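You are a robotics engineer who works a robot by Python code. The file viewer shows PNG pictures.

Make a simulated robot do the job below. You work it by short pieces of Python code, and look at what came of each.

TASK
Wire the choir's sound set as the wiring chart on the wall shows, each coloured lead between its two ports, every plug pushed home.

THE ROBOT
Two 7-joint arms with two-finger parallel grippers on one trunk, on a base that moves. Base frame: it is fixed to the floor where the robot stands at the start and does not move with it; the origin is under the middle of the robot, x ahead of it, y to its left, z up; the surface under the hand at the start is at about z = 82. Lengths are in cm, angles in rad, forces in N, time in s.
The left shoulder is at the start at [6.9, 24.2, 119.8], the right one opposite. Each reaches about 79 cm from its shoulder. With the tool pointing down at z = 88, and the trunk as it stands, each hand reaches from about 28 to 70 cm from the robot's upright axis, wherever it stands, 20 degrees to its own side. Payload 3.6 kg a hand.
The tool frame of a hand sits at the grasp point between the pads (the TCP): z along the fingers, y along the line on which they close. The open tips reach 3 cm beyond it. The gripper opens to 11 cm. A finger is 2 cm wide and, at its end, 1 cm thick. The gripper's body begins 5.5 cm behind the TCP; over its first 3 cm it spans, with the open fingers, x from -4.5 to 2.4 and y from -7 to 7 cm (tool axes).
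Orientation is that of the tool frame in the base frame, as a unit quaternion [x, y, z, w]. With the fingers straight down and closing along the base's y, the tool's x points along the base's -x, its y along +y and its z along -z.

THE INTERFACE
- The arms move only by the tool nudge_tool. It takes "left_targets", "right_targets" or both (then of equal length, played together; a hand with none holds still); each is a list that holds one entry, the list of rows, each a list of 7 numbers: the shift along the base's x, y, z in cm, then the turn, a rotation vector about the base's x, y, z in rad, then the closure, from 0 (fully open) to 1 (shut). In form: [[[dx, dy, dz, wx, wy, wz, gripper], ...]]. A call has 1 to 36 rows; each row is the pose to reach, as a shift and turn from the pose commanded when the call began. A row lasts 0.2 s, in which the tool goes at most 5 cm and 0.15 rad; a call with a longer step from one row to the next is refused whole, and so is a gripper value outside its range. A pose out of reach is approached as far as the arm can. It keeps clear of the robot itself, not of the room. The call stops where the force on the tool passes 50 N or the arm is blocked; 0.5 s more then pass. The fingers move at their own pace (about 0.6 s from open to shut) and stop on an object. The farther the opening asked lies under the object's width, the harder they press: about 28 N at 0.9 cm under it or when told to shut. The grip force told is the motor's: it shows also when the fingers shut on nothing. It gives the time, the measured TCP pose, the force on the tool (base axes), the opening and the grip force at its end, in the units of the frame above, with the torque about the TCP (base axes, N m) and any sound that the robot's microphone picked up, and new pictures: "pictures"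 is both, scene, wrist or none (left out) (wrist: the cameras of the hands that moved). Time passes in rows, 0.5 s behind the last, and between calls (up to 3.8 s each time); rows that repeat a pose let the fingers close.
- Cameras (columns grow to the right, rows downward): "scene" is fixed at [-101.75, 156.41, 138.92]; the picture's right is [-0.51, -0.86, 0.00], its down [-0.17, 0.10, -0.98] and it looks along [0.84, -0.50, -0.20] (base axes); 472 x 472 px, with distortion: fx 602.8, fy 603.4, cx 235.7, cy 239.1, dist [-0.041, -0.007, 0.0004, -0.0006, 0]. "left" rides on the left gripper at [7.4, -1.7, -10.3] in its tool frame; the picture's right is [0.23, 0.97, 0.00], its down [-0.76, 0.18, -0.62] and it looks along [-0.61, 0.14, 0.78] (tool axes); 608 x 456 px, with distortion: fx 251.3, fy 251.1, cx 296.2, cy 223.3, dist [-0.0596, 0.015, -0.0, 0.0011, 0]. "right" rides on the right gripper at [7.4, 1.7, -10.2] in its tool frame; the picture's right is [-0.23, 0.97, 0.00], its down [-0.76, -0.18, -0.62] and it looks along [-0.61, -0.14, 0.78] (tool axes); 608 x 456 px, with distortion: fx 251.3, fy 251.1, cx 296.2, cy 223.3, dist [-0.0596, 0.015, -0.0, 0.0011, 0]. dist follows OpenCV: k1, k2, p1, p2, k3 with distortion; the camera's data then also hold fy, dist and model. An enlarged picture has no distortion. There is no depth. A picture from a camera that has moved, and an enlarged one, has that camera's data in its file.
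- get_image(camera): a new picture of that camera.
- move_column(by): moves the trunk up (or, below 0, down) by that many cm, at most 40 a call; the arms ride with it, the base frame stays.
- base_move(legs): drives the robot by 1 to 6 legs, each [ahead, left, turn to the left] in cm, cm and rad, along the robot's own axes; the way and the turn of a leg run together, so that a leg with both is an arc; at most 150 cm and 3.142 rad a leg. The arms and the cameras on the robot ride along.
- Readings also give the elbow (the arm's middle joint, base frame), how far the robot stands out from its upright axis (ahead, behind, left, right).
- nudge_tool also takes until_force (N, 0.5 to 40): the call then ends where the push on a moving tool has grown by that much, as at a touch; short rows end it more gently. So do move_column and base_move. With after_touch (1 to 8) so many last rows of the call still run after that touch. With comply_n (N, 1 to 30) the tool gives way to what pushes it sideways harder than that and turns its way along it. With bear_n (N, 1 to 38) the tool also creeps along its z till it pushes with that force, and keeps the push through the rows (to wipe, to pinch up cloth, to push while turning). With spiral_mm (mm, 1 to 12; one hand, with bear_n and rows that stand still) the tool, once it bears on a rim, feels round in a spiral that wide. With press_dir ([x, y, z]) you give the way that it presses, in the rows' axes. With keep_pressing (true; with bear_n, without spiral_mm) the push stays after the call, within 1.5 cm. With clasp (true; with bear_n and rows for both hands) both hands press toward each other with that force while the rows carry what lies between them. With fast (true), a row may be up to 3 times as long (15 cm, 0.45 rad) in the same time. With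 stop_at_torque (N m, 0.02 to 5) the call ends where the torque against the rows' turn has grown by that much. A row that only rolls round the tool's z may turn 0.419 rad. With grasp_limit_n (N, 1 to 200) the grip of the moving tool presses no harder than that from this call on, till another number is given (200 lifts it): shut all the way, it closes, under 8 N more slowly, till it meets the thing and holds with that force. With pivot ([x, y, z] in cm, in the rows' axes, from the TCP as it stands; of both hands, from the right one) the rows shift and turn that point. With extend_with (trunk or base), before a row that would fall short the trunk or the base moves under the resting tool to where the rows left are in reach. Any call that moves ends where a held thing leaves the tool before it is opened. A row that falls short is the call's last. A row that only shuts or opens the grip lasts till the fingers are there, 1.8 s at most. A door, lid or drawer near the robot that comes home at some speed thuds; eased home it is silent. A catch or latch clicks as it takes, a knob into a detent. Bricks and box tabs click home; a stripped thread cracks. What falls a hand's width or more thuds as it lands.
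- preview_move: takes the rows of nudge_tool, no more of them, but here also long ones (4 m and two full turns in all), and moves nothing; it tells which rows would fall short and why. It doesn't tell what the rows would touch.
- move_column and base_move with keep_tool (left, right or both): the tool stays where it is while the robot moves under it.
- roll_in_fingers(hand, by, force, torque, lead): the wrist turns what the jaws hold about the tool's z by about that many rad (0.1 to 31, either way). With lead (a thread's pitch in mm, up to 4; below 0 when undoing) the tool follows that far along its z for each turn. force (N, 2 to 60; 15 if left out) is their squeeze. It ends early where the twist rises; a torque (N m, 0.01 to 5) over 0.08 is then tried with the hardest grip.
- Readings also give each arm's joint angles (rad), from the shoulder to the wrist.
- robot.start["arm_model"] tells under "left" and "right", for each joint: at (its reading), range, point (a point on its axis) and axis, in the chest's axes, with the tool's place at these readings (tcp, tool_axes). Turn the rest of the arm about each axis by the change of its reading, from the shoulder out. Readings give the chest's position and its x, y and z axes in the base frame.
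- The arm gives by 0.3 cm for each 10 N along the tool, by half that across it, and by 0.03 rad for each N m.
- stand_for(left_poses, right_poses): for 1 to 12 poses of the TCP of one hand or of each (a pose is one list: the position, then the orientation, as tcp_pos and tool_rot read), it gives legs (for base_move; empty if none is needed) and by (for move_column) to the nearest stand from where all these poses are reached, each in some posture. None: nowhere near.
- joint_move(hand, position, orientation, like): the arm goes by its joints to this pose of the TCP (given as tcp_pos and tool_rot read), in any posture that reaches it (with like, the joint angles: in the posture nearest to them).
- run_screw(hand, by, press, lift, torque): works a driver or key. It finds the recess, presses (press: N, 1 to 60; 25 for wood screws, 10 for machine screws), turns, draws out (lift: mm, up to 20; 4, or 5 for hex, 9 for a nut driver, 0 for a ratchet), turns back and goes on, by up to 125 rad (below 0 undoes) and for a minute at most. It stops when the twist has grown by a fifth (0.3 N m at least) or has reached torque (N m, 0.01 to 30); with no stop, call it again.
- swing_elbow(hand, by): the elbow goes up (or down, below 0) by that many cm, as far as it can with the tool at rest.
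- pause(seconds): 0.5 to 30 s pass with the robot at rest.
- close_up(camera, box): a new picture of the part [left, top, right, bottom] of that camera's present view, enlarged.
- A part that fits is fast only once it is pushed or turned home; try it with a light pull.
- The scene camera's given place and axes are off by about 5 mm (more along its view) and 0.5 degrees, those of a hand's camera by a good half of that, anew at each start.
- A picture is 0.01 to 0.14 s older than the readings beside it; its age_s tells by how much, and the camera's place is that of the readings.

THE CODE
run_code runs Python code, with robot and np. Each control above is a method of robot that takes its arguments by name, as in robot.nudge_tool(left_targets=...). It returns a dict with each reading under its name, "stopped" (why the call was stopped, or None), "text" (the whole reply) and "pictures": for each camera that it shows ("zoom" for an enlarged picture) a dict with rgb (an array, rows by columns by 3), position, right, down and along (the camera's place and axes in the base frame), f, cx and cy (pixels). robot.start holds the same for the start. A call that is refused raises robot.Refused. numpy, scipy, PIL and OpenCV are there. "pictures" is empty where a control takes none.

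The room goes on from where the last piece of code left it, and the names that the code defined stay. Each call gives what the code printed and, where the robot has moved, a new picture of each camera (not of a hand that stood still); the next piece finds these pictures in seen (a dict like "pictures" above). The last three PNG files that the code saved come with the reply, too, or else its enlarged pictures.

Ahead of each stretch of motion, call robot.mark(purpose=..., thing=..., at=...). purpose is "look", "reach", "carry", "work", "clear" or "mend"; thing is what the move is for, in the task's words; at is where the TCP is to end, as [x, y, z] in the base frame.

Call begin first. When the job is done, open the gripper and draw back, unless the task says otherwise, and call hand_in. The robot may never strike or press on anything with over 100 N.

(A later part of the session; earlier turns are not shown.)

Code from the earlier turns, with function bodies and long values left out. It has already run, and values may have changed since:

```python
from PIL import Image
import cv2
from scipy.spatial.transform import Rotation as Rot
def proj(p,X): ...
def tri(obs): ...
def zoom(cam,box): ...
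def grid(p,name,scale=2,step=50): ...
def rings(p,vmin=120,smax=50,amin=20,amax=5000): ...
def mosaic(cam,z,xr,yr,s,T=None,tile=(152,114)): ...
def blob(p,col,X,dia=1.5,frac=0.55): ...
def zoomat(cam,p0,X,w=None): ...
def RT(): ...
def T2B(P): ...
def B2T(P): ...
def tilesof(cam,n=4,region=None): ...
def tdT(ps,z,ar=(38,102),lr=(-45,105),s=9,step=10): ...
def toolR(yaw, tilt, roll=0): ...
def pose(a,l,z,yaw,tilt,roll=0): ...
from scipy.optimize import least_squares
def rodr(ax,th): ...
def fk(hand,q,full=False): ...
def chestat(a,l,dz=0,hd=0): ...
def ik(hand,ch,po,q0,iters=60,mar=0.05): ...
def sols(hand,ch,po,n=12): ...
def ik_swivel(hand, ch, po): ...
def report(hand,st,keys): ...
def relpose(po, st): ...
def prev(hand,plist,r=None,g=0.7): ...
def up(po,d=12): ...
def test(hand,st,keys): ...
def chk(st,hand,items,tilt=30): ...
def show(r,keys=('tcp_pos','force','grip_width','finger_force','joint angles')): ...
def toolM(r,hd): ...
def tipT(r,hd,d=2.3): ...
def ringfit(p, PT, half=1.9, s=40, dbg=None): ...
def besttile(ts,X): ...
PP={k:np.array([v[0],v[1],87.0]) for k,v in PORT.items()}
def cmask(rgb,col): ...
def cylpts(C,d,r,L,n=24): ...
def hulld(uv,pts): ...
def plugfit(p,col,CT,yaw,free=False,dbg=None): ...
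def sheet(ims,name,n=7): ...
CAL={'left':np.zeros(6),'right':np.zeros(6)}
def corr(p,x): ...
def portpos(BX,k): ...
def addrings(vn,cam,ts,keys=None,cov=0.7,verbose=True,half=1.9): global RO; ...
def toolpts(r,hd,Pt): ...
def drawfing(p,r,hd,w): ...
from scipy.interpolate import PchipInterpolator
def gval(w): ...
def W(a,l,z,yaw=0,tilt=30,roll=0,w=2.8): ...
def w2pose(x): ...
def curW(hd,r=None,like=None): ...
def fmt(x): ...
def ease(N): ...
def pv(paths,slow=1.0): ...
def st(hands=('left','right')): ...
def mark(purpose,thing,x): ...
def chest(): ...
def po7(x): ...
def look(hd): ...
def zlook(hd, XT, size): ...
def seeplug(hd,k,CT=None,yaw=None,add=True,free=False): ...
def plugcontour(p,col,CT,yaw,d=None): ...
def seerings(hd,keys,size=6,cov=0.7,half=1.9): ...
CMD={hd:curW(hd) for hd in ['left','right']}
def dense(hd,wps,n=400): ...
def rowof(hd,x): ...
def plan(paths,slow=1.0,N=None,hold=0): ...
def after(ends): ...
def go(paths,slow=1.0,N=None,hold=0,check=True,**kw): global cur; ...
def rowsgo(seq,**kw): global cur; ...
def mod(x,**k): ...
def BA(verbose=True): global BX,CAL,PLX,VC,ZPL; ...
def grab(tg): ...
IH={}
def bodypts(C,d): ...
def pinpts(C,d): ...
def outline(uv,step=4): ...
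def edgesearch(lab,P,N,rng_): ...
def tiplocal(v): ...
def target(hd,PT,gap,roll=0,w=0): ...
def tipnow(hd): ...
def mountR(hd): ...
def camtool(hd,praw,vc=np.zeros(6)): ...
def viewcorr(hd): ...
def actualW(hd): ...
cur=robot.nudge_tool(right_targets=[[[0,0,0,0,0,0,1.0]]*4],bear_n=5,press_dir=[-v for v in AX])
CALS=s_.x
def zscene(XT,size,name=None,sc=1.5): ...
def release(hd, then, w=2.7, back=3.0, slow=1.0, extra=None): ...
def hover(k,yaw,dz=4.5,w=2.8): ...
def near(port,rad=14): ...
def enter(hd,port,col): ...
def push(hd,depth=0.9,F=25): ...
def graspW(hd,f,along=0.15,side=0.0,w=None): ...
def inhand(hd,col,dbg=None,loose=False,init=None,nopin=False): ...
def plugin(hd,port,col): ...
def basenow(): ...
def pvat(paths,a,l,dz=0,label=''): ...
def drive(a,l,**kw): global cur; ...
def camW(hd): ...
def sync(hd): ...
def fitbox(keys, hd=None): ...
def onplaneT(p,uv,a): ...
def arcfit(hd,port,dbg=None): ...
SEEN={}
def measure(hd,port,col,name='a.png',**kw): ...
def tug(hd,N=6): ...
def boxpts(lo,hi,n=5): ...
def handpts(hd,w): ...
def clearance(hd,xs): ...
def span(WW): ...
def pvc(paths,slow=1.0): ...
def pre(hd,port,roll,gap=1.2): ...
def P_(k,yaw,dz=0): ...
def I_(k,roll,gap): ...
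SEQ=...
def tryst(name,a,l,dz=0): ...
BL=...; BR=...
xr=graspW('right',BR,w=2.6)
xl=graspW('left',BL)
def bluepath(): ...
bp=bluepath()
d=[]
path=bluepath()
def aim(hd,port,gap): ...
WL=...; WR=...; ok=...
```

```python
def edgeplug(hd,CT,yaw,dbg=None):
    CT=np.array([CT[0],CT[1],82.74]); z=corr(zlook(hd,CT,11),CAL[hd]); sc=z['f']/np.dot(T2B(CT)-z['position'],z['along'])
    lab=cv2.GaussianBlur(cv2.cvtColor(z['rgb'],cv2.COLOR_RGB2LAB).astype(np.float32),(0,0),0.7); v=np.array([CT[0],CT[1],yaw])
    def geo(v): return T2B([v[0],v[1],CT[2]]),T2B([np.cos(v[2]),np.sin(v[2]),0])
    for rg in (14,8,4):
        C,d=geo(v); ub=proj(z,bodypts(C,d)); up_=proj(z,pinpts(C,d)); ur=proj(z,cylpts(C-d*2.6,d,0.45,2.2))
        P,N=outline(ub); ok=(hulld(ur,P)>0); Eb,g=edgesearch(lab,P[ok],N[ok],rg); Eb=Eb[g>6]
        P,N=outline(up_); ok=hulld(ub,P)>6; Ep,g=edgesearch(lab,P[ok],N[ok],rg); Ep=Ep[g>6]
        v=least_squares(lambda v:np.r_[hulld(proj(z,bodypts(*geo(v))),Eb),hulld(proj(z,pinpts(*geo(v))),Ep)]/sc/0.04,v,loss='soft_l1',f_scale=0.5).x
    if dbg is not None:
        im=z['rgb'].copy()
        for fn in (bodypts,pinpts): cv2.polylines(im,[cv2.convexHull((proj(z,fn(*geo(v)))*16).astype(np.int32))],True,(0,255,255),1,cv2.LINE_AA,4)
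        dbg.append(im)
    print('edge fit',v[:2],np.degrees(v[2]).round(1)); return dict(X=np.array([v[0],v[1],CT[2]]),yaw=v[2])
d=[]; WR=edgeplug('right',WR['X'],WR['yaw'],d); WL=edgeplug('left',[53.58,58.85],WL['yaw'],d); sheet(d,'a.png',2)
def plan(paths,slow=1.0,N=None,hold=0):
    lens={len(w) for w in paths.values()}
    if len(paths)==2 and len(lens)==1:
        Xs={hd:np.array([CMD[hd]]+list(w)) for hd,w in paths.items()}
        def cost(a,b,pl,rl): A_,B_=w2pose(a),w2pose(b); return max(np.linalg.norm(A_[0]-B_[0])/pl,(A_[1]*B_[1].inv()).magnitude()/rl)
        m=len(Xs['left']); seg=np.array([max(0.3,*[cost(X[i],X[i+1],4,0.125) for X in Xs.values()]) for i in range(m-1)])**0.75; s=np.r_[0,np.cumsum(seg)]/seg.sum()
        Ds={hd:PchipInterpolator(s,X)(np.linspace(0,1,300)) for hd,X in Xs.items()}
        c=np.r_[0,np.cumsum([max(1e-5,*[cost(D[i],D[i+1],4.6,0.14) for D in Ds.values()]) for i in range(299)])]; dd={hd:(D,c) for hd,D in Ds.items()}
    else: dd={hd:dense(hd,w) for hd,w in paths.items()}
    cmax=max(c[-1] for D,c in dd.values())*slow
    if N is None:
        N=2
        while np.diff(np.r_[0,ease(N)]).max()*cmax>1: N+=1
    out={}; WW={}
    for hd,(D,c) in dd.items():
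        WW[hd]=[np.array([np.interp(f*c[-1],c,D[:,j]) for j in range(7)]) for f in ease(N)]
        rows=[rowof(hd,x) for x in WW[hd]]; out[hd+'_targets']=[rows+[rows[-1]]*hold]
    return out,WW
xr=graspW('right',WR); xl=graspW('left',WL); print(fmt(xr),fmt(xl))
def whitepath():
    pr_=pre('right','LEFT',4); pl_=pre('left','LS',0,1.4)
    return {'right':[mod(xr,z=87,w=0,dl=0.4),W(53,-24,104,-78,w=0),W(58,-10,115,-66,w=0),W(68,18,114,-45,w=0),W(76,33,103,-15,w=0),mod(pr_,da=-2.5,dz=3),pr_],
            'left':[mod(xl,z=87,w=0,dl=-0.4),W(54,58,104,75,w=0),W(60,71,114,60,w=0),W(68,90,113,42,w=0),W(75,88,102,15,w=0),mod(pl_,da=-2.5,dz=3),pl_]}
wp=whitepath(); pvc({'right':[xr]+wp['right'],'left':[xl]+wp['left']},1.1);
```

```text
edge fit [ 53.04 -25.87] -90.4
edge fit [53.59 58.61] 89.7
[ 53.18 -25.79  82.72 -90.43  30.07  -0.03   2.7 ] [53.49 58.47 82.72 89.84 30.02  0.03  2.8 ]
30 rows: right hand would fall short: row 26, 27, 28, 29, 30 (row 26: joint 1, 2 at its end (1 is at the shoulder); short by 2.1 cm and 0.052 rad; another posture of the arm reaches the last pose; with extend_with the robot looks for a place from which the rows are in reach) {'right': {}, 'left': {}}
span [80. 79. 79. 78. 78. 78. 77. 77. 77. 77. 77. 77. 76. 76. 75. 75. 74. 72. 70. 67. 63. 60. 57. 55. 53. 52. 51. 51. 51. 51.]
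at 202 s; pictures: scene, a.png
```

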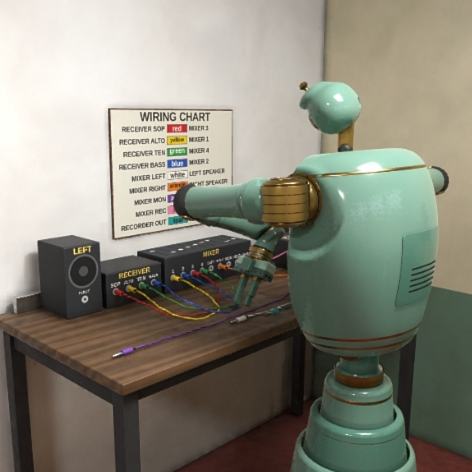

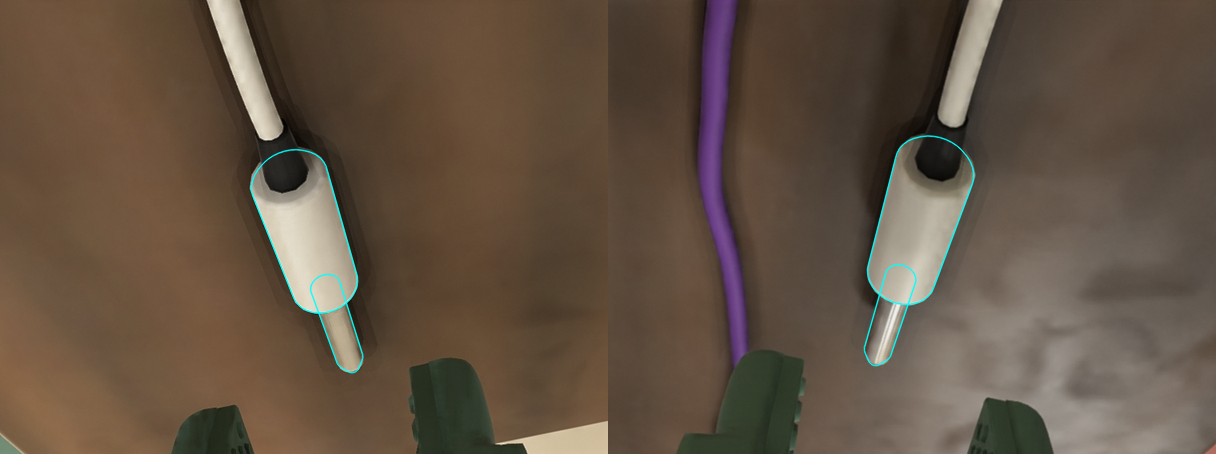

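```python
def whitepath(v):
    pr_=pre('right','LEFT',4); pl_=pre('left','LS',0,1.4)
    R_=[mod(xr,z=87,w=0,dl=v[0]),W(53,v[1],v[2],v[3],w=0),W(v[4],v[5],112,v[6],w=0),W(69,20,112,-42,w=0),W(76,33,103,-15,w=0),mod(pr_,da=-2.5,dz=3),pr_]
    L_=[mod(xl,z=87,w=0,dl=v[0]-0.8),W(54,v[1]+82,v[2],75,w=0),W(60,v[5]+81,113,60,w=0),W(68,92,113,42,w=0),W(75,88,102,15,w=0),mod(pl_,da=-2.5,dz=3),pl_]
    return {'right':R_,'left':L_}
for v in [(2,-17,101,-80,60,-4,-68),(3,-14,100,-85,60,-2,-75),(2,-17,101,-60,60,-4,-50),(4,-12,98,-70,61,0,-60)]:
    wp=whitepath(v); print(v); pvc({'right':[xr]+wp['right']+[mod(wp['right'][-1],da=5)],'left':[xl]+wp['left']+[mod(wp['left'][-1],da=5.3)]},1.0)
```

```text
(2, -17, 101, -80, 60, -4, -68)
27 rows: right hand would fall short: row 22, 23, 24, 25, 26, 27 (row 22: joint 1, 2 at its end (1 is at the shoulder); short by 1.8 cm and 0.035 rad; another posture of the arm reaches the last pose; with extend_with the robot looks for a place from which the rows are in reach) {'right': {'mixer': (-0.09, 26)}, 'left': {'ls': (-0.1, 26)}}
span [80. 79. 79. 78. 78. 77. 77. 77. 77. 77. 77. 76. 75. 74. 73. 71. 68. 63. 59. 55. 53. 52. 51. 51. 51. 51. 51.]
(3, -14, 100, -85, 60, -2, -75)
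26 rows: right hand would fall short: row 21, 22, 23, 24, 25, 26 (row 21: joint 1, 2 at its end (1 is at the shoulder); short by 1.1 cm and 0.017 rad; another posture of the arm reaches the last pose; with extend_with the robot looks for a place from which the rows are in reach) {'right': {'mixer': (-0.09, 25)}, 'left': {'ls': (-0.1, 25)}}
span [80. 79. 79. 78. 78. 77. 77. 77. 77. 77. 76. 76. 75. 73. 72. 69. 64. 60. 56. 53. 52. 51. 51. 51. 51. 51.]
(2, -17, 101, -60, 60, -4, -50)
28 rows: every row is in reach {'right': {'mixer': (-0.09, 27)}, 'left': {'ls': (-0.1, 27)}}
span [80. 79. 79. 78. 78. 78. 78. 77. 77. 77. 77. 77. 76. 75. 74. 73. 71. 67. 63. 59. 55. 53. 52. 51. 51. 51. 51. 51.]
(4, -12, 98, -70, 61, 0, -60)
26 rows: every row is in reach {'right': {'mixer': (-0.09, 25)}, 'left': {'ls': (-0.1, 25)}}
span [80. 79. 79. 78. 78. 77. 77. 77. 77. 77. 77. 76. 75. 74. 72. 68. 64. 60. 56. 53. 52. 51. 51. 51. 51. 51.]
at 202 s; pictures: scene
```

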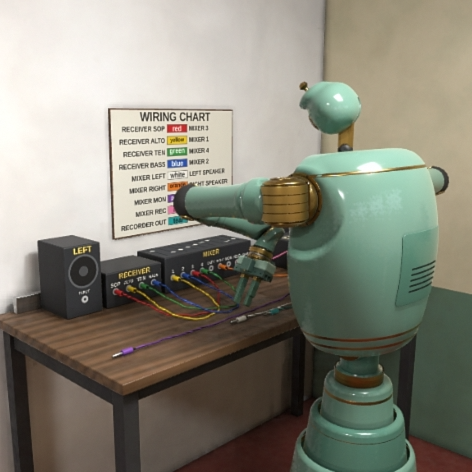

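```python
mark('reach','white lead',xr); grab({'right':xr,'left':xl})
d=[]; inhand('right','white',d); inhand('left','white',d); sheet(d,'c.png',2)
assert all(1.15<cur[k+'_grip_width']<1.36 and abs(IH[k][0])<0.6 for k in IH)
path=whitepath((3,-15,99,-63,60,-3,-52)); pvc(path,1.2)
mark('carry','white lead',path['right'][-1]); go(path,slow=1.2,hold=1)
measure('right','LEFT','white','a.png'); measure('left','LS','white','b.png')
```

```text
t 203.7 stopped: None chest z 120.63 {}
  right [ 52.98 -25.8   82.83 -90.32  30.1    0.01] F [ 0.58 -0.16  0.4 ] w 1.28 gf 27.9 q [ 1.74  1.48 -2.31  1.25 -2.25  1.01 -1.72]
  left [53.71 58.44 82.66 89.94 30.2   0.01] F [ 0.37  0.21 -0.8 ] w 1.22 gf 28.2 q [ 1.54  0.05 -2.03  1.76 -2.41  2.05 -0.48]
right in hand [ 0.17 -0.05  0.17] pitch/yaw [ 2.01 -0.2 ] score 0.73 60 0 | tip [ 52.83 -30.34  82.93] dir [-0.01 -1.    0.03] G-cmd [-0.27  0.1  -0.12] vc [0. 0. 0.]
left in hand [-0.07 -0.06  0.02] pitch/yaw [ 0.27 -0.12] score 0.89 69 21 | tip [53.9  62.89 82.81] dir [0.   1.   0.01] G-cmd [0.34 0.   0.02] vc [0. 0. 0.]
30 rows: every row is in reach {'right': {}, 'left': {}}
span [79. 79. 78. 78. 78. 78. 77. 77. 77. 77. 77. 77. 77. 76. 75. 75. 73. 72. 69. 66. 62. 59. 56. 54. 52. 51. 51. 51. 51. 51.]
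t 210.3 stopped: None chest z 120.79 {}
  right [82.56 36.67 86.89 -0.19 27.64  4.12] F [ 1.42 -0.49 -0.5 ] w 1.28 gf 28.0 q [ 1.4   0.51 -1.57  1.45 -2.58  1.28 -2.38]
  left [82.99 86.89 86.97 -0.07 29.95 -0.03] F [ 0.51 -0.04 -0.7 ] w 1.22 gf 28.7 q [ 1.74  0.86 -2.12  1.41 -2.07  0.74 -2.54]
right in hand [ 0.19 -0.06  0.15] pitch/yaw [ 2.25 -0.18] score 0.88 59 0 | tip [87.3  36.69 86.95] dir [ 1. -0.  0.] G-cmd [-0.11  0.35 -0.14] vc [0. 0. 0.]
LEFT arc: centre - model [0.   0.22 0.  ] 55 pts, med 0.005200000000000001
hole - tip [ 1.29 -0.12  0.06]
left in hand [-0.02 -0.05 -0.01] pitch/yaw [ 1.09 -0.08] score 0.95 75 16 | tip [87.54 86.75 87.11] dir [ 1.   -0.    0.02] G-cmd [ 0.11 -0.14 -0.06] vc [0. 0. 0.]
LS arc: centre - model [ 0.   -0.03 -0.06] 61 pts, med 0.0006
hole - tip [ 1.24  0.12 -0.16]
at 210 s; pictures: scene, right, left, c.png, a.png, b.png
```

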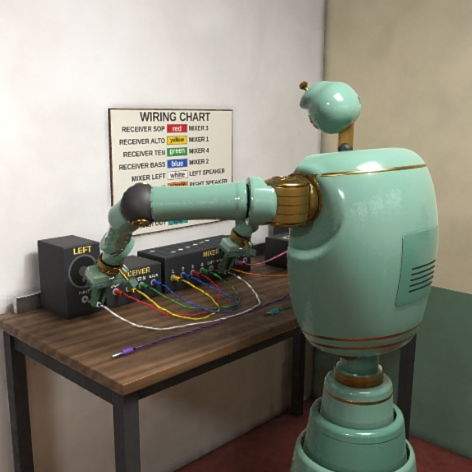

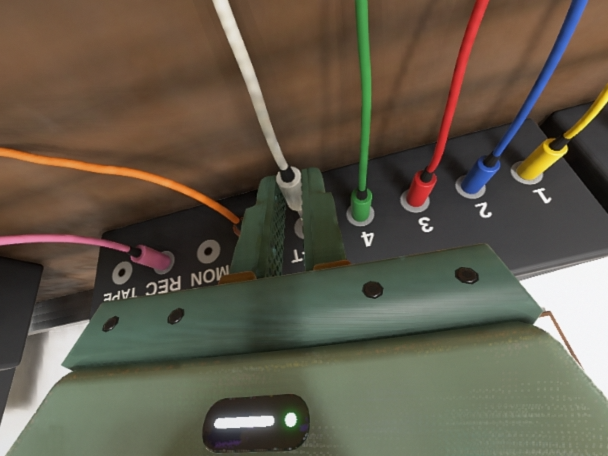

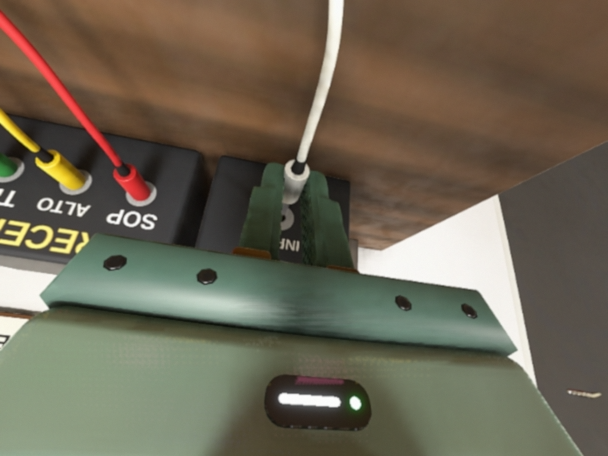

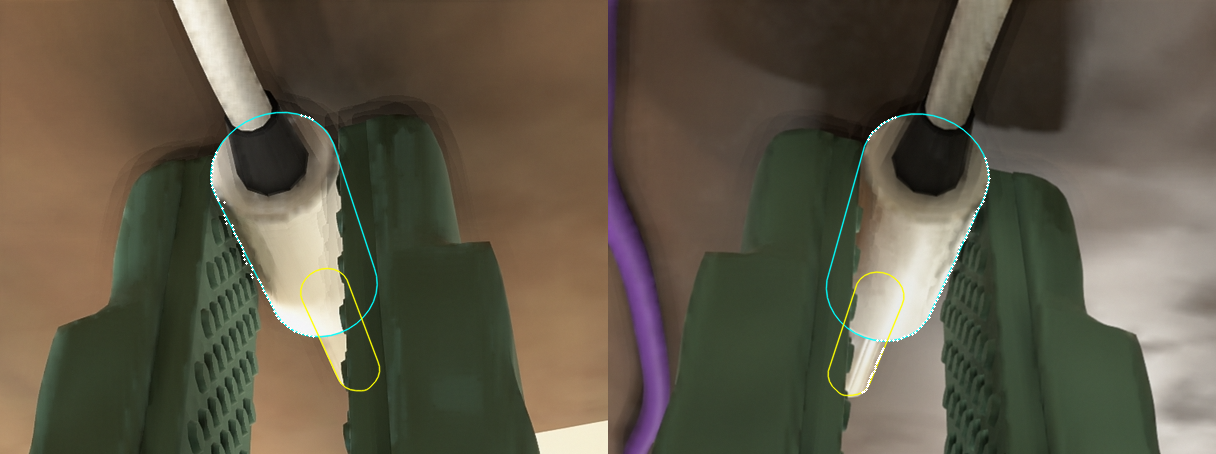

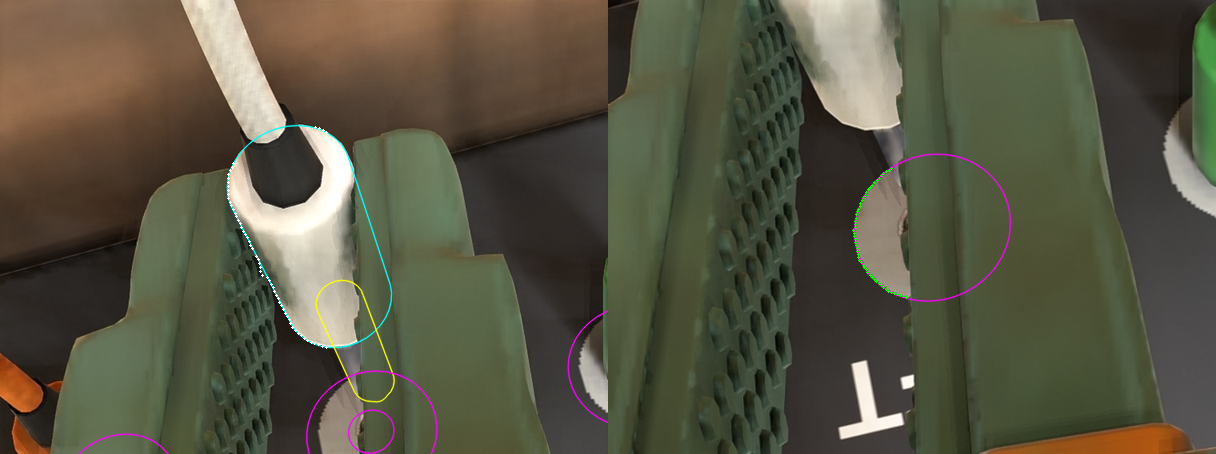

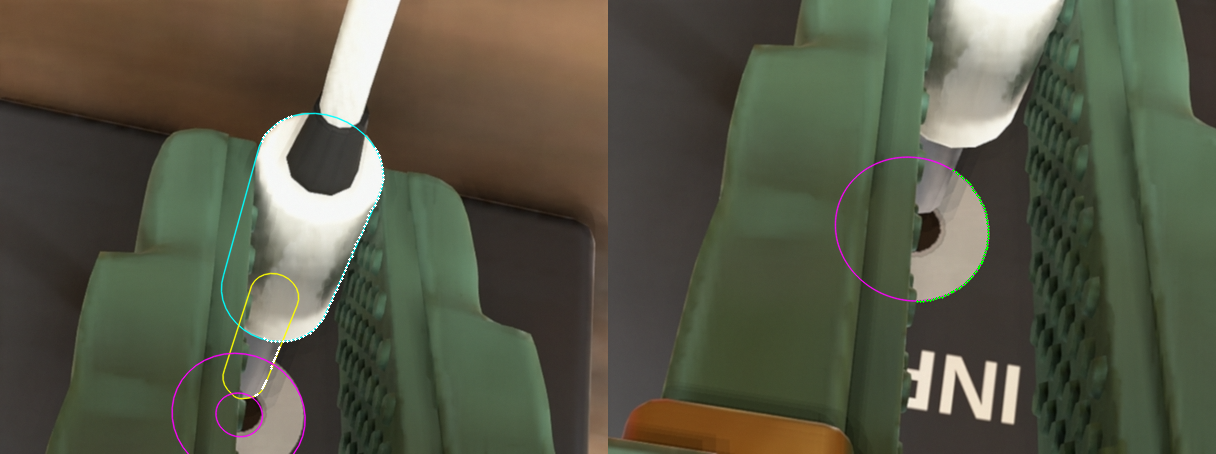

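```python
ok=plugin('right','LEFT','white'); print(ok)
if ok:
    x=W(67,20,108,-58); mark('clear','white lead',x)
    release('right',[W(77,33,99,-12,30,3,2.6),x],w=2.5)
    measure('left','LS','white','b.png')
    ok=plugin('left','LS','white'); print(ok)
    if ok:
        x=W(66,77,101,58); mark('clear','white lead',x)
        release('left',[W(77,85,96,12,30,0),x])
        zscene([78,62,85],62,'c.png')
        Image.fromarray(tdT([corr(p,CALS) for p in tilesof('scene',5,(0,220,330,400))],82.3,ar=(42,92),lr=(10,105),s=10)).save('a.png')
```

```text
t 211.8 stopped: None chest z 120.79 {}
  right [84.89 36.43 87.08  0.07 27.9   4.15] F [-1.41 -0.24  1.8 ] w 1.28 gf 28.1 q [ 1.41  0.46 -1.55  1.32 -2.52  1.24 -2.45]
t 214.4 stopped: stopped in row 9 (right hand): the force on the tool changed by as much as was asked; the commanded pose now lies on the row's line, as far along as the tool got chest z 120.77 {'heard': 'snap'}
  right [86.95 36.46 87.03 -0.3  26.42  4.06] F [-6.4  -1.78 -0.4 ] w 1.28 gf 27.8 q [ 1.42  0.39 -1.54  1.17 -2.44  1.22 -2.54]
t 215.0 stopped: None chest z 120.75 {}
  right [86.93 36.47 86.83  0.4  27.68  4.1 ] F [ 5.86  1.71 -5.8 ] w 1.28 gf 27.9 q [ 1.41  0.41 -1.55  1.21 -2.47  1.21 -2.52]
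pull 5.9 moved -0.02
True
t 219.2 stopped: None chest z 120.85 {}
  right [ 66.99  19.93 108.09 -57.6   31.42  -0.17] F [ 0.96 -0.68  1.  ] w 2.74 gf 0.0 q [ 2.12  0.87 -1.87  2.09 -2.57  2.23 -1.78]
left in hand [-0.01 -0.05 -0.02] pitch/yaw [ 1.15 -0.06] score 0.94 75 13 | tip [87.52 86.76 87.14] dir [1.   0.   0.02] G-cmd [ 0.09 -0.14 -0.03] vc [0. 0. 0.]
LS arc: centre - model [ 0.   -0.03 -0.05] 61 pts, med 0.0006
hole - tip [ 1.26  0.11 -0.18]
t 220.8 stopped: None chest z 120.85 {}
  left [85.16 86.91 87.12 -0.11 28.5   0.06] F [-2.85 -1.71 -0.1 ] w 1.22 gf 28.1 q [ 1.71  0.79 -2.09  1.26 -1.92  0.76 -2.7 ]
t 222.8 stopped: None chest z 120.88 {'heard': 'snap'}
  left [87.2  86.93 87.12 -0.07 27.3  -0.15] F [-23.22   0.03   2.3 ] w 1.23 gf 27.5 q [ 1.66  0.7  -2.04  1.07 -1.78  0.79 -2.88]
t 223.5 stopped: None chest z 120.94 {}
  left [87.13 87.05 87.03  0.06 28.88  0.2 ] F [ 3.05  0.93 -0.3 ] w 1.22 gf 28.6 q [ 1.67  0.73 -2.06  1.14 -1.85  0.76 -2.78]
pull 3.1 moved -0.07
True
t 226.7 stopped: None chest z 120.96 {}
  left [ 66.07  76.98 100.9   58.17  30.5   -0.04] F [-0.08 -0.29  0.  ] w 2.74 gf 0.0 q [ 2.12  0.7  -2.1   2.11 -2.42  1.92 -1.38]
at 227 s; pictures: scene, right, left, b.png, c.png, a.png
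```

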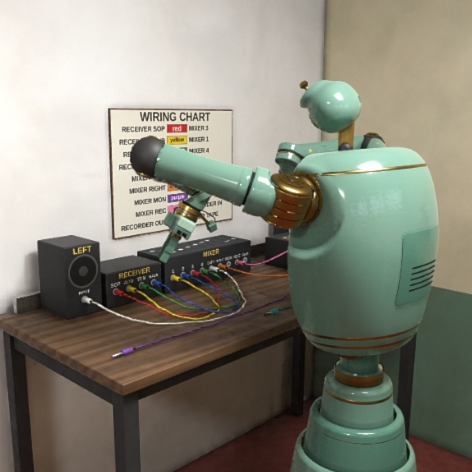

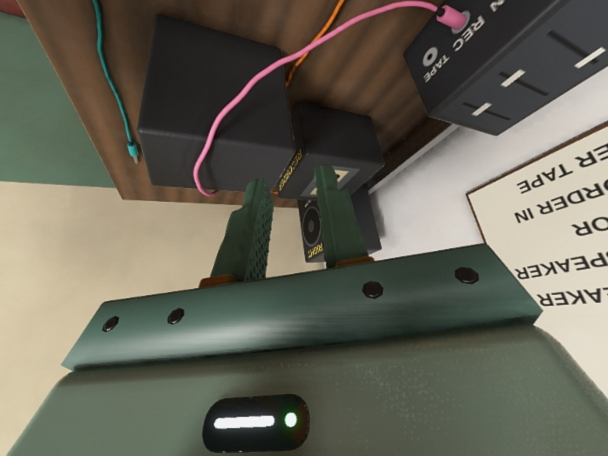

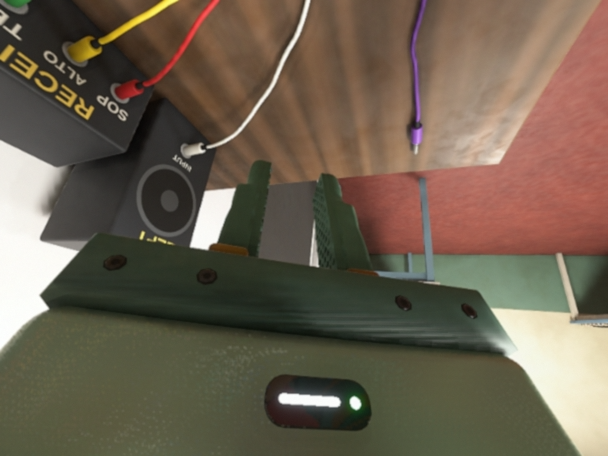

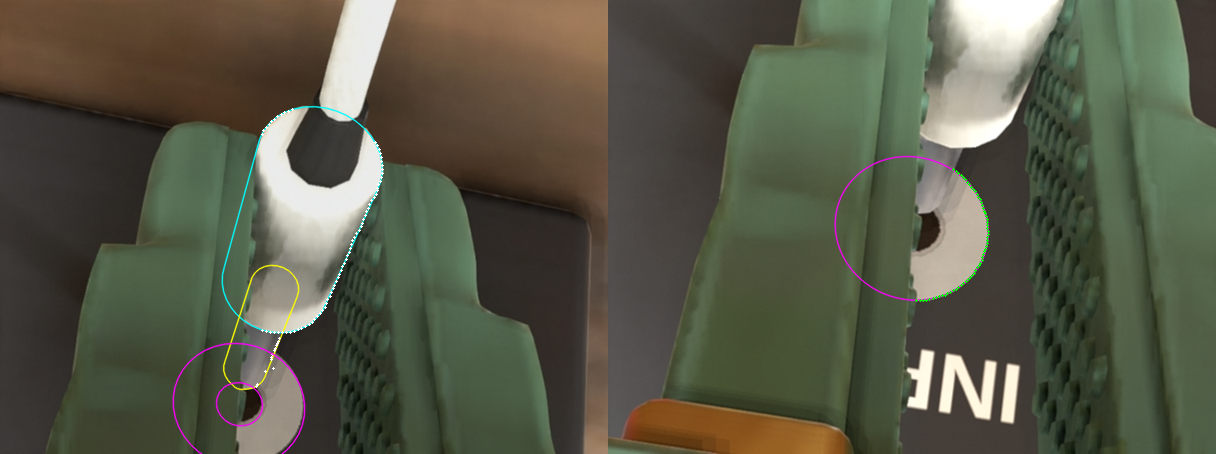

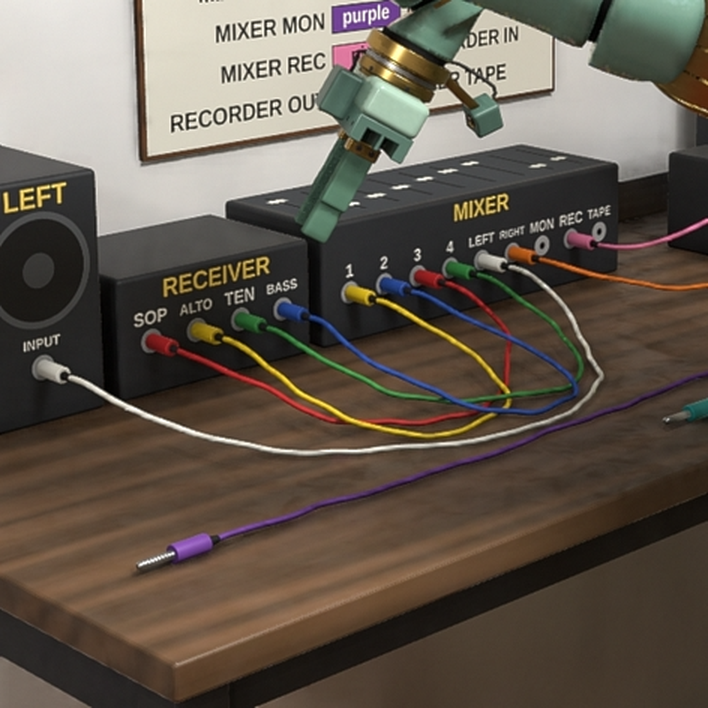

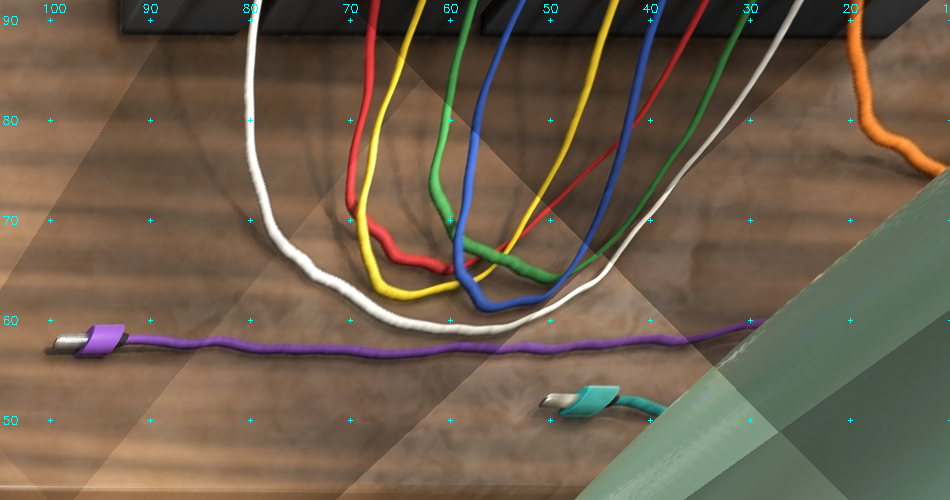

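```python
sync('right'); sync('left')
SEQ['teal']=([W(58,-10,102,-75),P_('tealR',-90,5),P_('tealR',-90),W(53,-13,95,-85),W(61,-13,114,-80),W(75,-14,112,-88),W(74,-17,97,-85),W(69,-14,91,-30,30,8),I_('OUT',15,1),I_('OUT',15,-4)],
             [W(58,49,98,75),P_('tealL',90,5),P_('tealL',90),W(54,46,95,82),W(62,44,114,75),W(78,42,112,75),W(82,27,100,50),W(81,23,96,5,30,-15),I_('TAPE',-22,1),I_('TAPE',-22,-4)])
SEQ['purple']=([W(64,22,104,-70),P_('purpleR',-90,5),P_('purpleR',-90),W(58,24,95,-80),W(56,14,106,-50)],
               [W(64,85,100,65),P_('purpleL',90,5),P_('purpleL',90),W(60,80,100,60),I_('MON',-12,1)])
for st_ in [(20,24,0),(20,27,0),(21,26,0),(19,25,0),(22,26,4)]:
    for n in ['teal','purple']: tryst(n,*st_)
```

```text
right sync [ 0.07 -0.19  0.02  0.4   1.44 -0.18  0.  ]
left sync [ 0.13 -0.04 -0.09  0.21  0.53 -0.02  0.  ]
teal (20, 24, 0) every row is in reach
purple (20, 24, 0) every row is in reach
teal (20, 27, 0) every row is in reach
purple (20, 27, 0) every row is in reach
teal (21, 26, 0) every row is in reach
purple (21, 26, 0) every row is in reach
teal (19, 25, 0) every row is in reach
purple (19, 25, 0) every row is in reach
teal (22, 26, 4) every row is in reach
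purple (22, 26, 4) every row is in reach
at 227 s; pictures: scene
```

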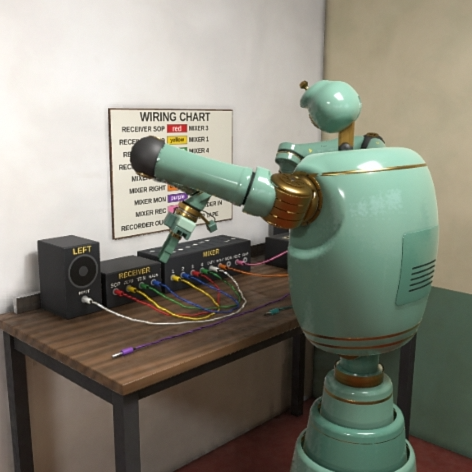

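```python
hr=hover('tealR',-90); hl=hover('tealL',90)
mark('reach','teal lead',hr)
drive(20,26.5); sync('right'); sync('left')
path={'right':[W(56,-13,101,-78),hr],'left':[W(56,48.5,95,78),hl]}; pvc(path); go(path)
sync('right'); sync('left')
d=[]; f,_,_=seeplug('right','tealR',add=False); TR=edgeplug('right',f['X'],f['yaw'],d); f,_,_=seeplug('left','tealL',add=False); TL=edgeplug('left',f['X'],f['yaw'],d); sheet(d,'a.png',2)
```

```text
base [19.96 26.05  0.  ] 0.275
t 229.0 stopped: None chest z 120.96 {}
  left [ 66.38  52.62 100.92  58.03  30.41   0.06] F [ 0.22 -1.1   0.  ] w 2.74 gf 0.0 q [ 2.12  0.7  -2.1   2.11 -2.42  1.92 -1.38]
  right [ 67.52  -4.45 108.11 -57.6   31.42  -0.17] F [-0.09  0.44  0.  ] w 2.74 gf 0.0 q [ 2.13  0.87 -1.87  2.09 -2.57  2.23 -1.78]
right sync [ 0.    0.17  0.06 -0.12  0.    0.    0.  ]
left sync [ 0.08  0.12  0.05 -0.32 -0.09  0.05  0.  ]
10 rows: every row is in reach {'right': {'monitor': (1.92, 6)}, 'left': {}}
span [54. 55. 56. 57. 57. 56. 56. 56. 56. 56.]
t 231.5 stopped: None chest z 121.16 {}
  right [ 50.2  -13.61  87.41 -90.02  30.    -0.14] F [ 0.05  0.19 -0.5 ] w 2.74 gf 0.1 q [ 1.69  1.22 -2.19  2.38 -2.88  2.04 -0.96]
  left [50.82 47.28 87.02 89.98 30.   -0.14] F [-0.45 -0.5  -0.2 ] w 2.74 gf 0.0 q [ 1.63  0.48 -2.07  2.23 -2.56  2.12 -0.47]
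right sync [ 0.    0.05  0.2   0.01 -0.04 -0.13  0.  ]
left sync [-0.3   0.2  -0.12  0.02  0.04 -0.21  0.  ]
tealR seen [ 50.21 -13.42  82.76] yaw -91.0 rms 0.04 [] expected [ 50.21 -13.6   82.76]
edge fit [ 50.22 -13.53] -91.1
tealL seen [51.19 47.2  82.76] yaw 89.7 rms 0.027 [] expected [51.16 47.11 82.76]
edge fit [51.2 47.3] 88.9
at 232 s; pictures: scene, right, left, a.png
```

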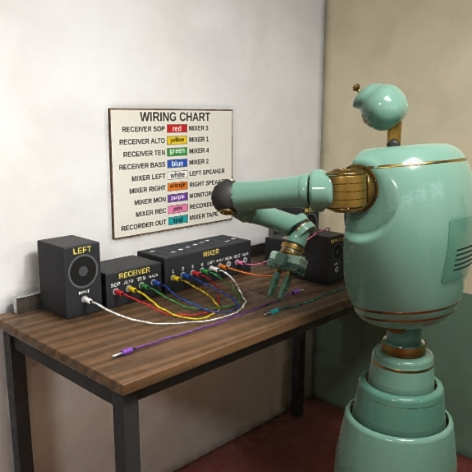

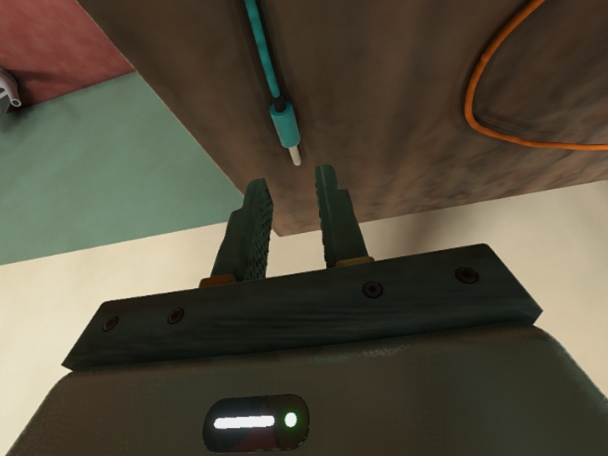

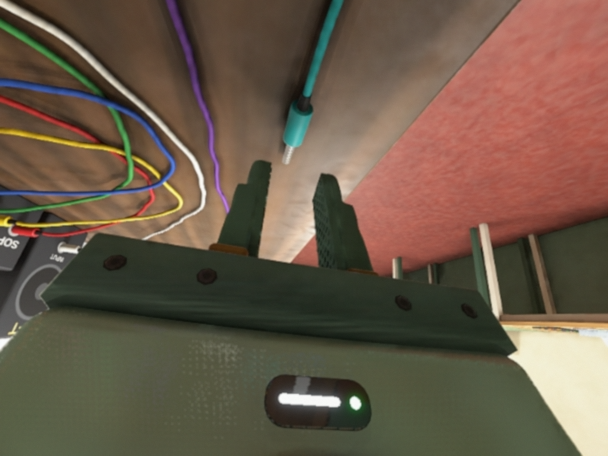

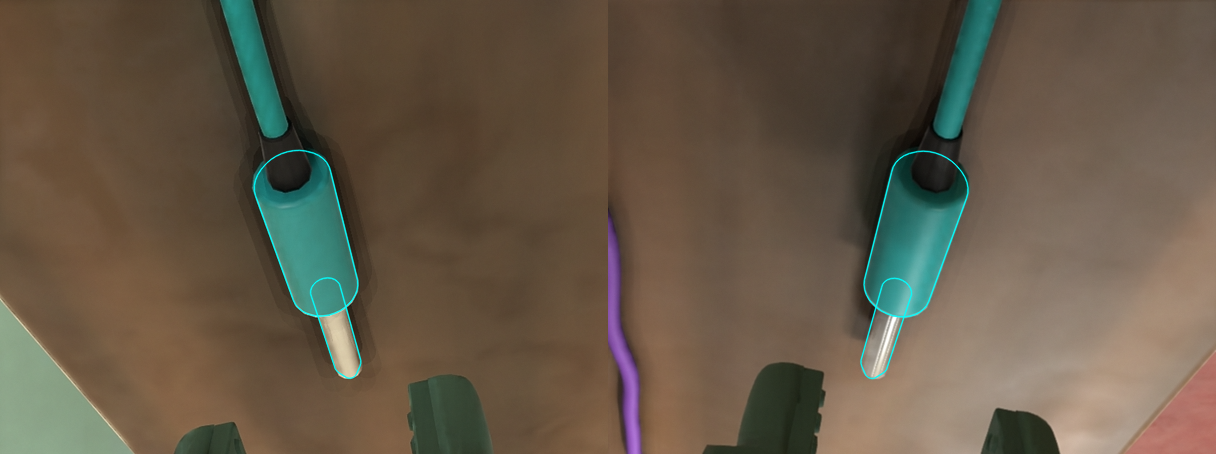

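```python
xr=graspW('right',TR); xl=graspW('left',TL)
T1={'right':[mod(xr,z=86,da=0.5,dl=0.3,w=0),W(53,-12.5,96,-80,w=0),W(61,-13,114,-78,w=0),W(75,-14,113,-88,w=0),W(75,-17,98,-88,w=0)],
    'left':[mod(xl,z=86,da=0.5,dl=-0.3,w=0),W(54,46,96,82,w=0),W(62,44,114,76,w=0),W(78,42.5,113,76,w=0),W(82,28,101,58,w=0)]}
pvc({'right':[xr]+T1['right'],'left':[xl]+T1['left']},1.15)
t_=robot.preview_move(**plan({'right':[xr]+T1['right'],'left':[xl]+T1['left']},1.15)[0])['text']; assert 'short' not in t_
mark('reach','teal lead',xr); grab({'right':xr,'left':xl})
d=[]; inhand('right','teal',d); inhand('left','teal',d); sheet(d,'c.png',2)
assert all(1.15<cur[k+'_grip_width']<1.36 and abs(IH[k][0])<0.6 for k in IH)
mark('carry','teal lead',T1['right'][-1]); go(T1,slow=1.2)
zscene([76,12,92],42,'a.png')
```

```text
21 rows: every row is in reach {'right': {'monitor': (1.93, 2)}, 'left': {}}
span [56. 56. 55. 54. 54. 54. 53. 53. 53. 52. 52. 52. 52. 52. 52. 50. 47. 45. 43. 42. 41.]
t 232.9 stopped: None chest z 120.97 {}
  right [ 50.52 -13.38  82.61 -90.97  29.97  -0.22] F [-0.63  1.11 -0.9 ] w 1.25 gf 27.9 q [ 1.63  1.11 -2.27  2.27 -2.85  1.88 -0.79]
  left [51.16 47.08 82.81 88.88 30.05  0.49] F [-0.02 -0.82 -0.7 ] w 1.23 gf 27.9 q [ 1.54  0.45 -2.12  2.14 -2.61  2.05 -0.47]
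right in hand [ 0.07 -0.06  0.2 ] pitch/yaw [0.7  0.03] score 0.91 60 0 | tip [ 50.43 -18.04  82.87] dir [-0.02 -1.    0.01] G-cmd [ 0.29 -0.05 -0.11] vc [0. 0. 0.]
left in hand [-0.16 -0.05  0.05] pitch/yaw [0.85 0.06] score 0.5 73 24 | tip [51.43 51.31 83.03] dir [0.02 1.   0.02] G-cmd [ 0.21 -0.12  0.18] vc [0. 0. 0.]
t 238.2 stopped: None chest z 120.95 {}
  right [ 74.96 -16.98  97.49 -88.11  29.98   0.37] F [-0.54 -0.06  0.9 ] w 1.25 gf 28.6 q [ 1.9   0.83 -2.02  1.48 -2.47  1.93 -1.57]
  left [ 82.23  27.71 100.83  57.9   29.93   0.45] F [ 0.54 -0.67  0.  ] w 1.23 gf 27.6 q [ 1.84 -0.32 -2.04  0.6  -2.18  1.91 -1.87]
at 238 s; pictures: scene, right, left, c.png, a.png
```

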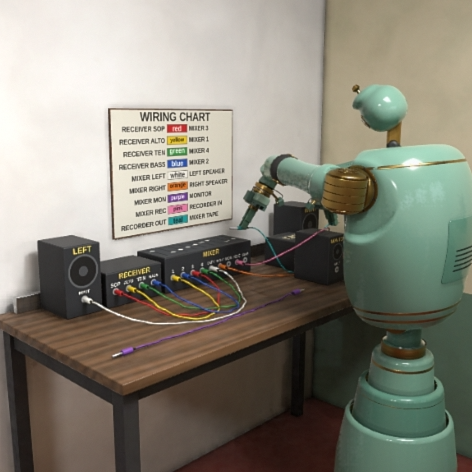

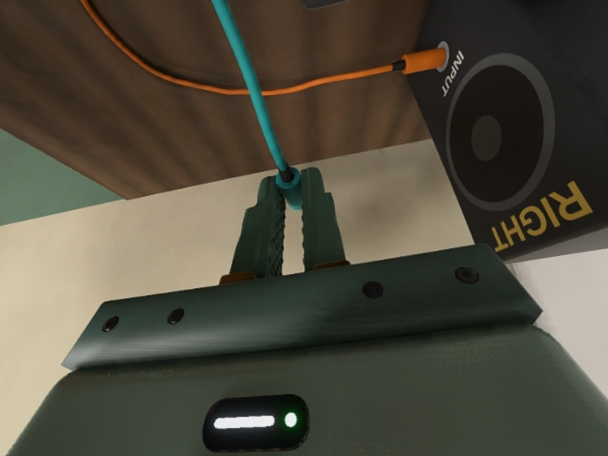

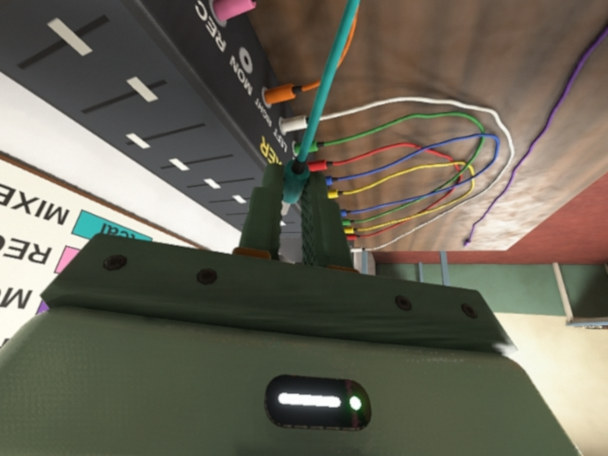

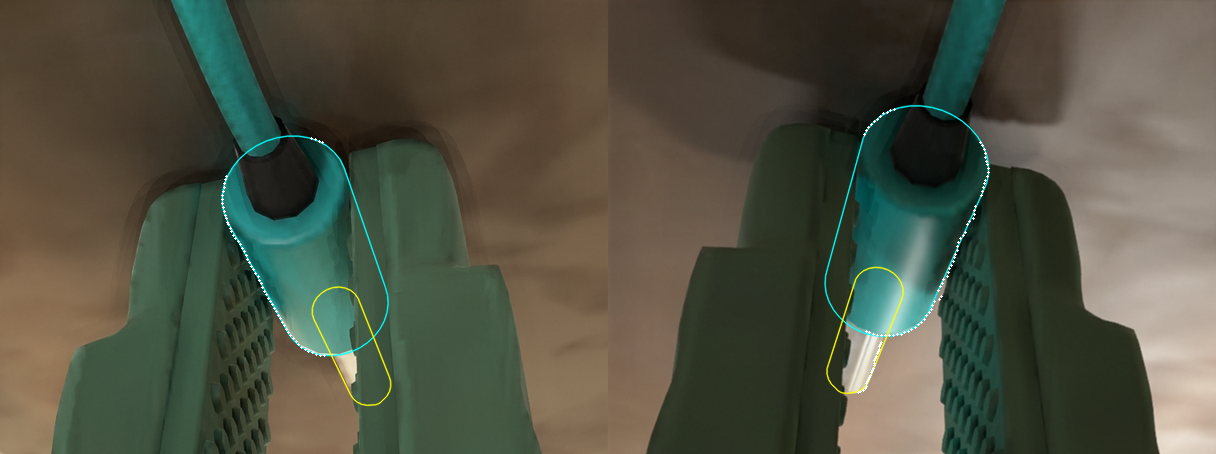

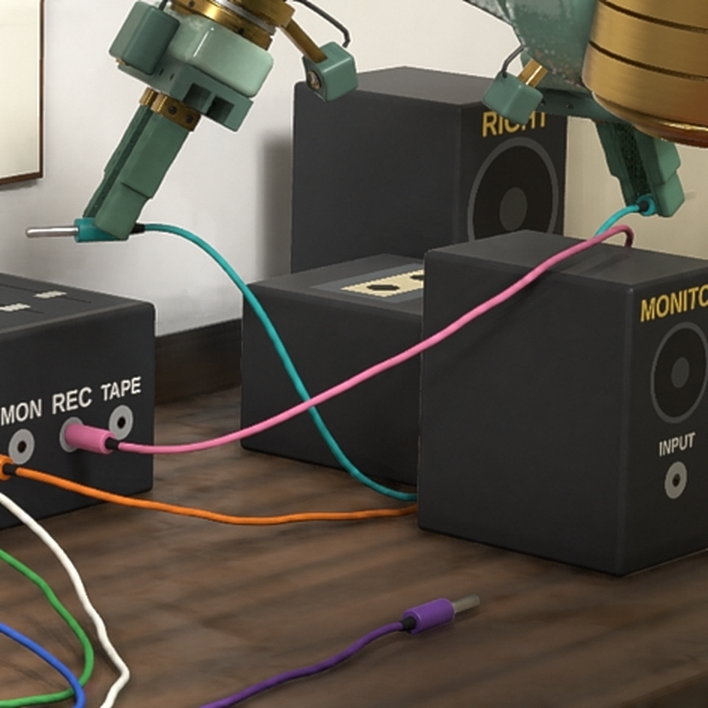

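```python
sync('right'); sync('left')
pl_=pre('left','TAPE',-22)
T2={'right':[W(72,-16,93,-55,30,2,0),W(69.5,-13.5,91,-22,30,6,0),W(69,-12,90,-8,30,10,0)],'left':[W(81,24.5,97,12,30,-14,0),mod(pl_,da=-0.8,dl=1.5,dz=4),pl_]}
pvc(T2,1.2); mark('carry','teal lead',pl_); go(T2,slow=1.25,hold=1)
measure('left','TAPE','teal','b.png')
z=zlook('right',PP['OUT'],6); d=[]; f=ringfit(corr(z,CAL['right']),PP['OUT'],dbg=d); print(f,PP['OUT'],B2T(corr(z,CAL['right'])['position']))
zscene([76,12,92],42,'a.png')
```

```text
right sync [ 0.02  0.02 -0.48 -0.07  0.02  0.33  0.  ]
left sync [ 0.23 -0.2  -0.16 -0.12 -0.01  0.45  0.  ]
17 rows: every row is in reach {'right': {}, 'left': {}}
span [41. 41. 41. 40. 40. 40. 40. 39. 39. 38. 37. 37. 36. 35. 35. 34. 34.]
t 242.8 stopped: None chest z 121.05 {}
  right [ 68.99 -11.98  90.22  -8.04  30.09   9.71] F [ 1.11 -0.1   0.2 ] w 1.26 gf 27.6 q [ 1.77  1.39 -2.05  2.04 -2.4   0.88 -2.26]
  left [ 83.04  19.27  87.16   0.36  29.03 -22.06] F [-0.59 -0.25  0.6 ] w 1.23 gf 28.1 q [ 1.49  0.06 -1.79  1.12 -2.32  0.87 -1.93]
left242.8 MON [ 0.    0.37 -0.05] 1.115 0.81
left in hand [-0.08 -0.03 -0.01] pitch/yaw [1.4  0.22] score 0.82 75 20 | tip [87.42 19.08 87.13] dir [1.   0.01 0.01] G-cmd [ 0.02 -0.09  0.05] vc [-0.31 -0.13  0.04]
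TAPE arc: centre - model [ 0.   -0.05 -0.08] 61 pts, med 0.0007000000000000001
hole - tip [ 1.1  0.  -0.2]
{'uv': array([315.47, 229.69]), 'rad': np.float64(1.0621620201098632), 'cover': 1.0, 'X': array([76.91, -6.29, 87.04])} [76.91 -6.48 87.01] [56.23 -9.62 97.93]
at 243 s; pictures: scene, right, left, b.png, a.png
```

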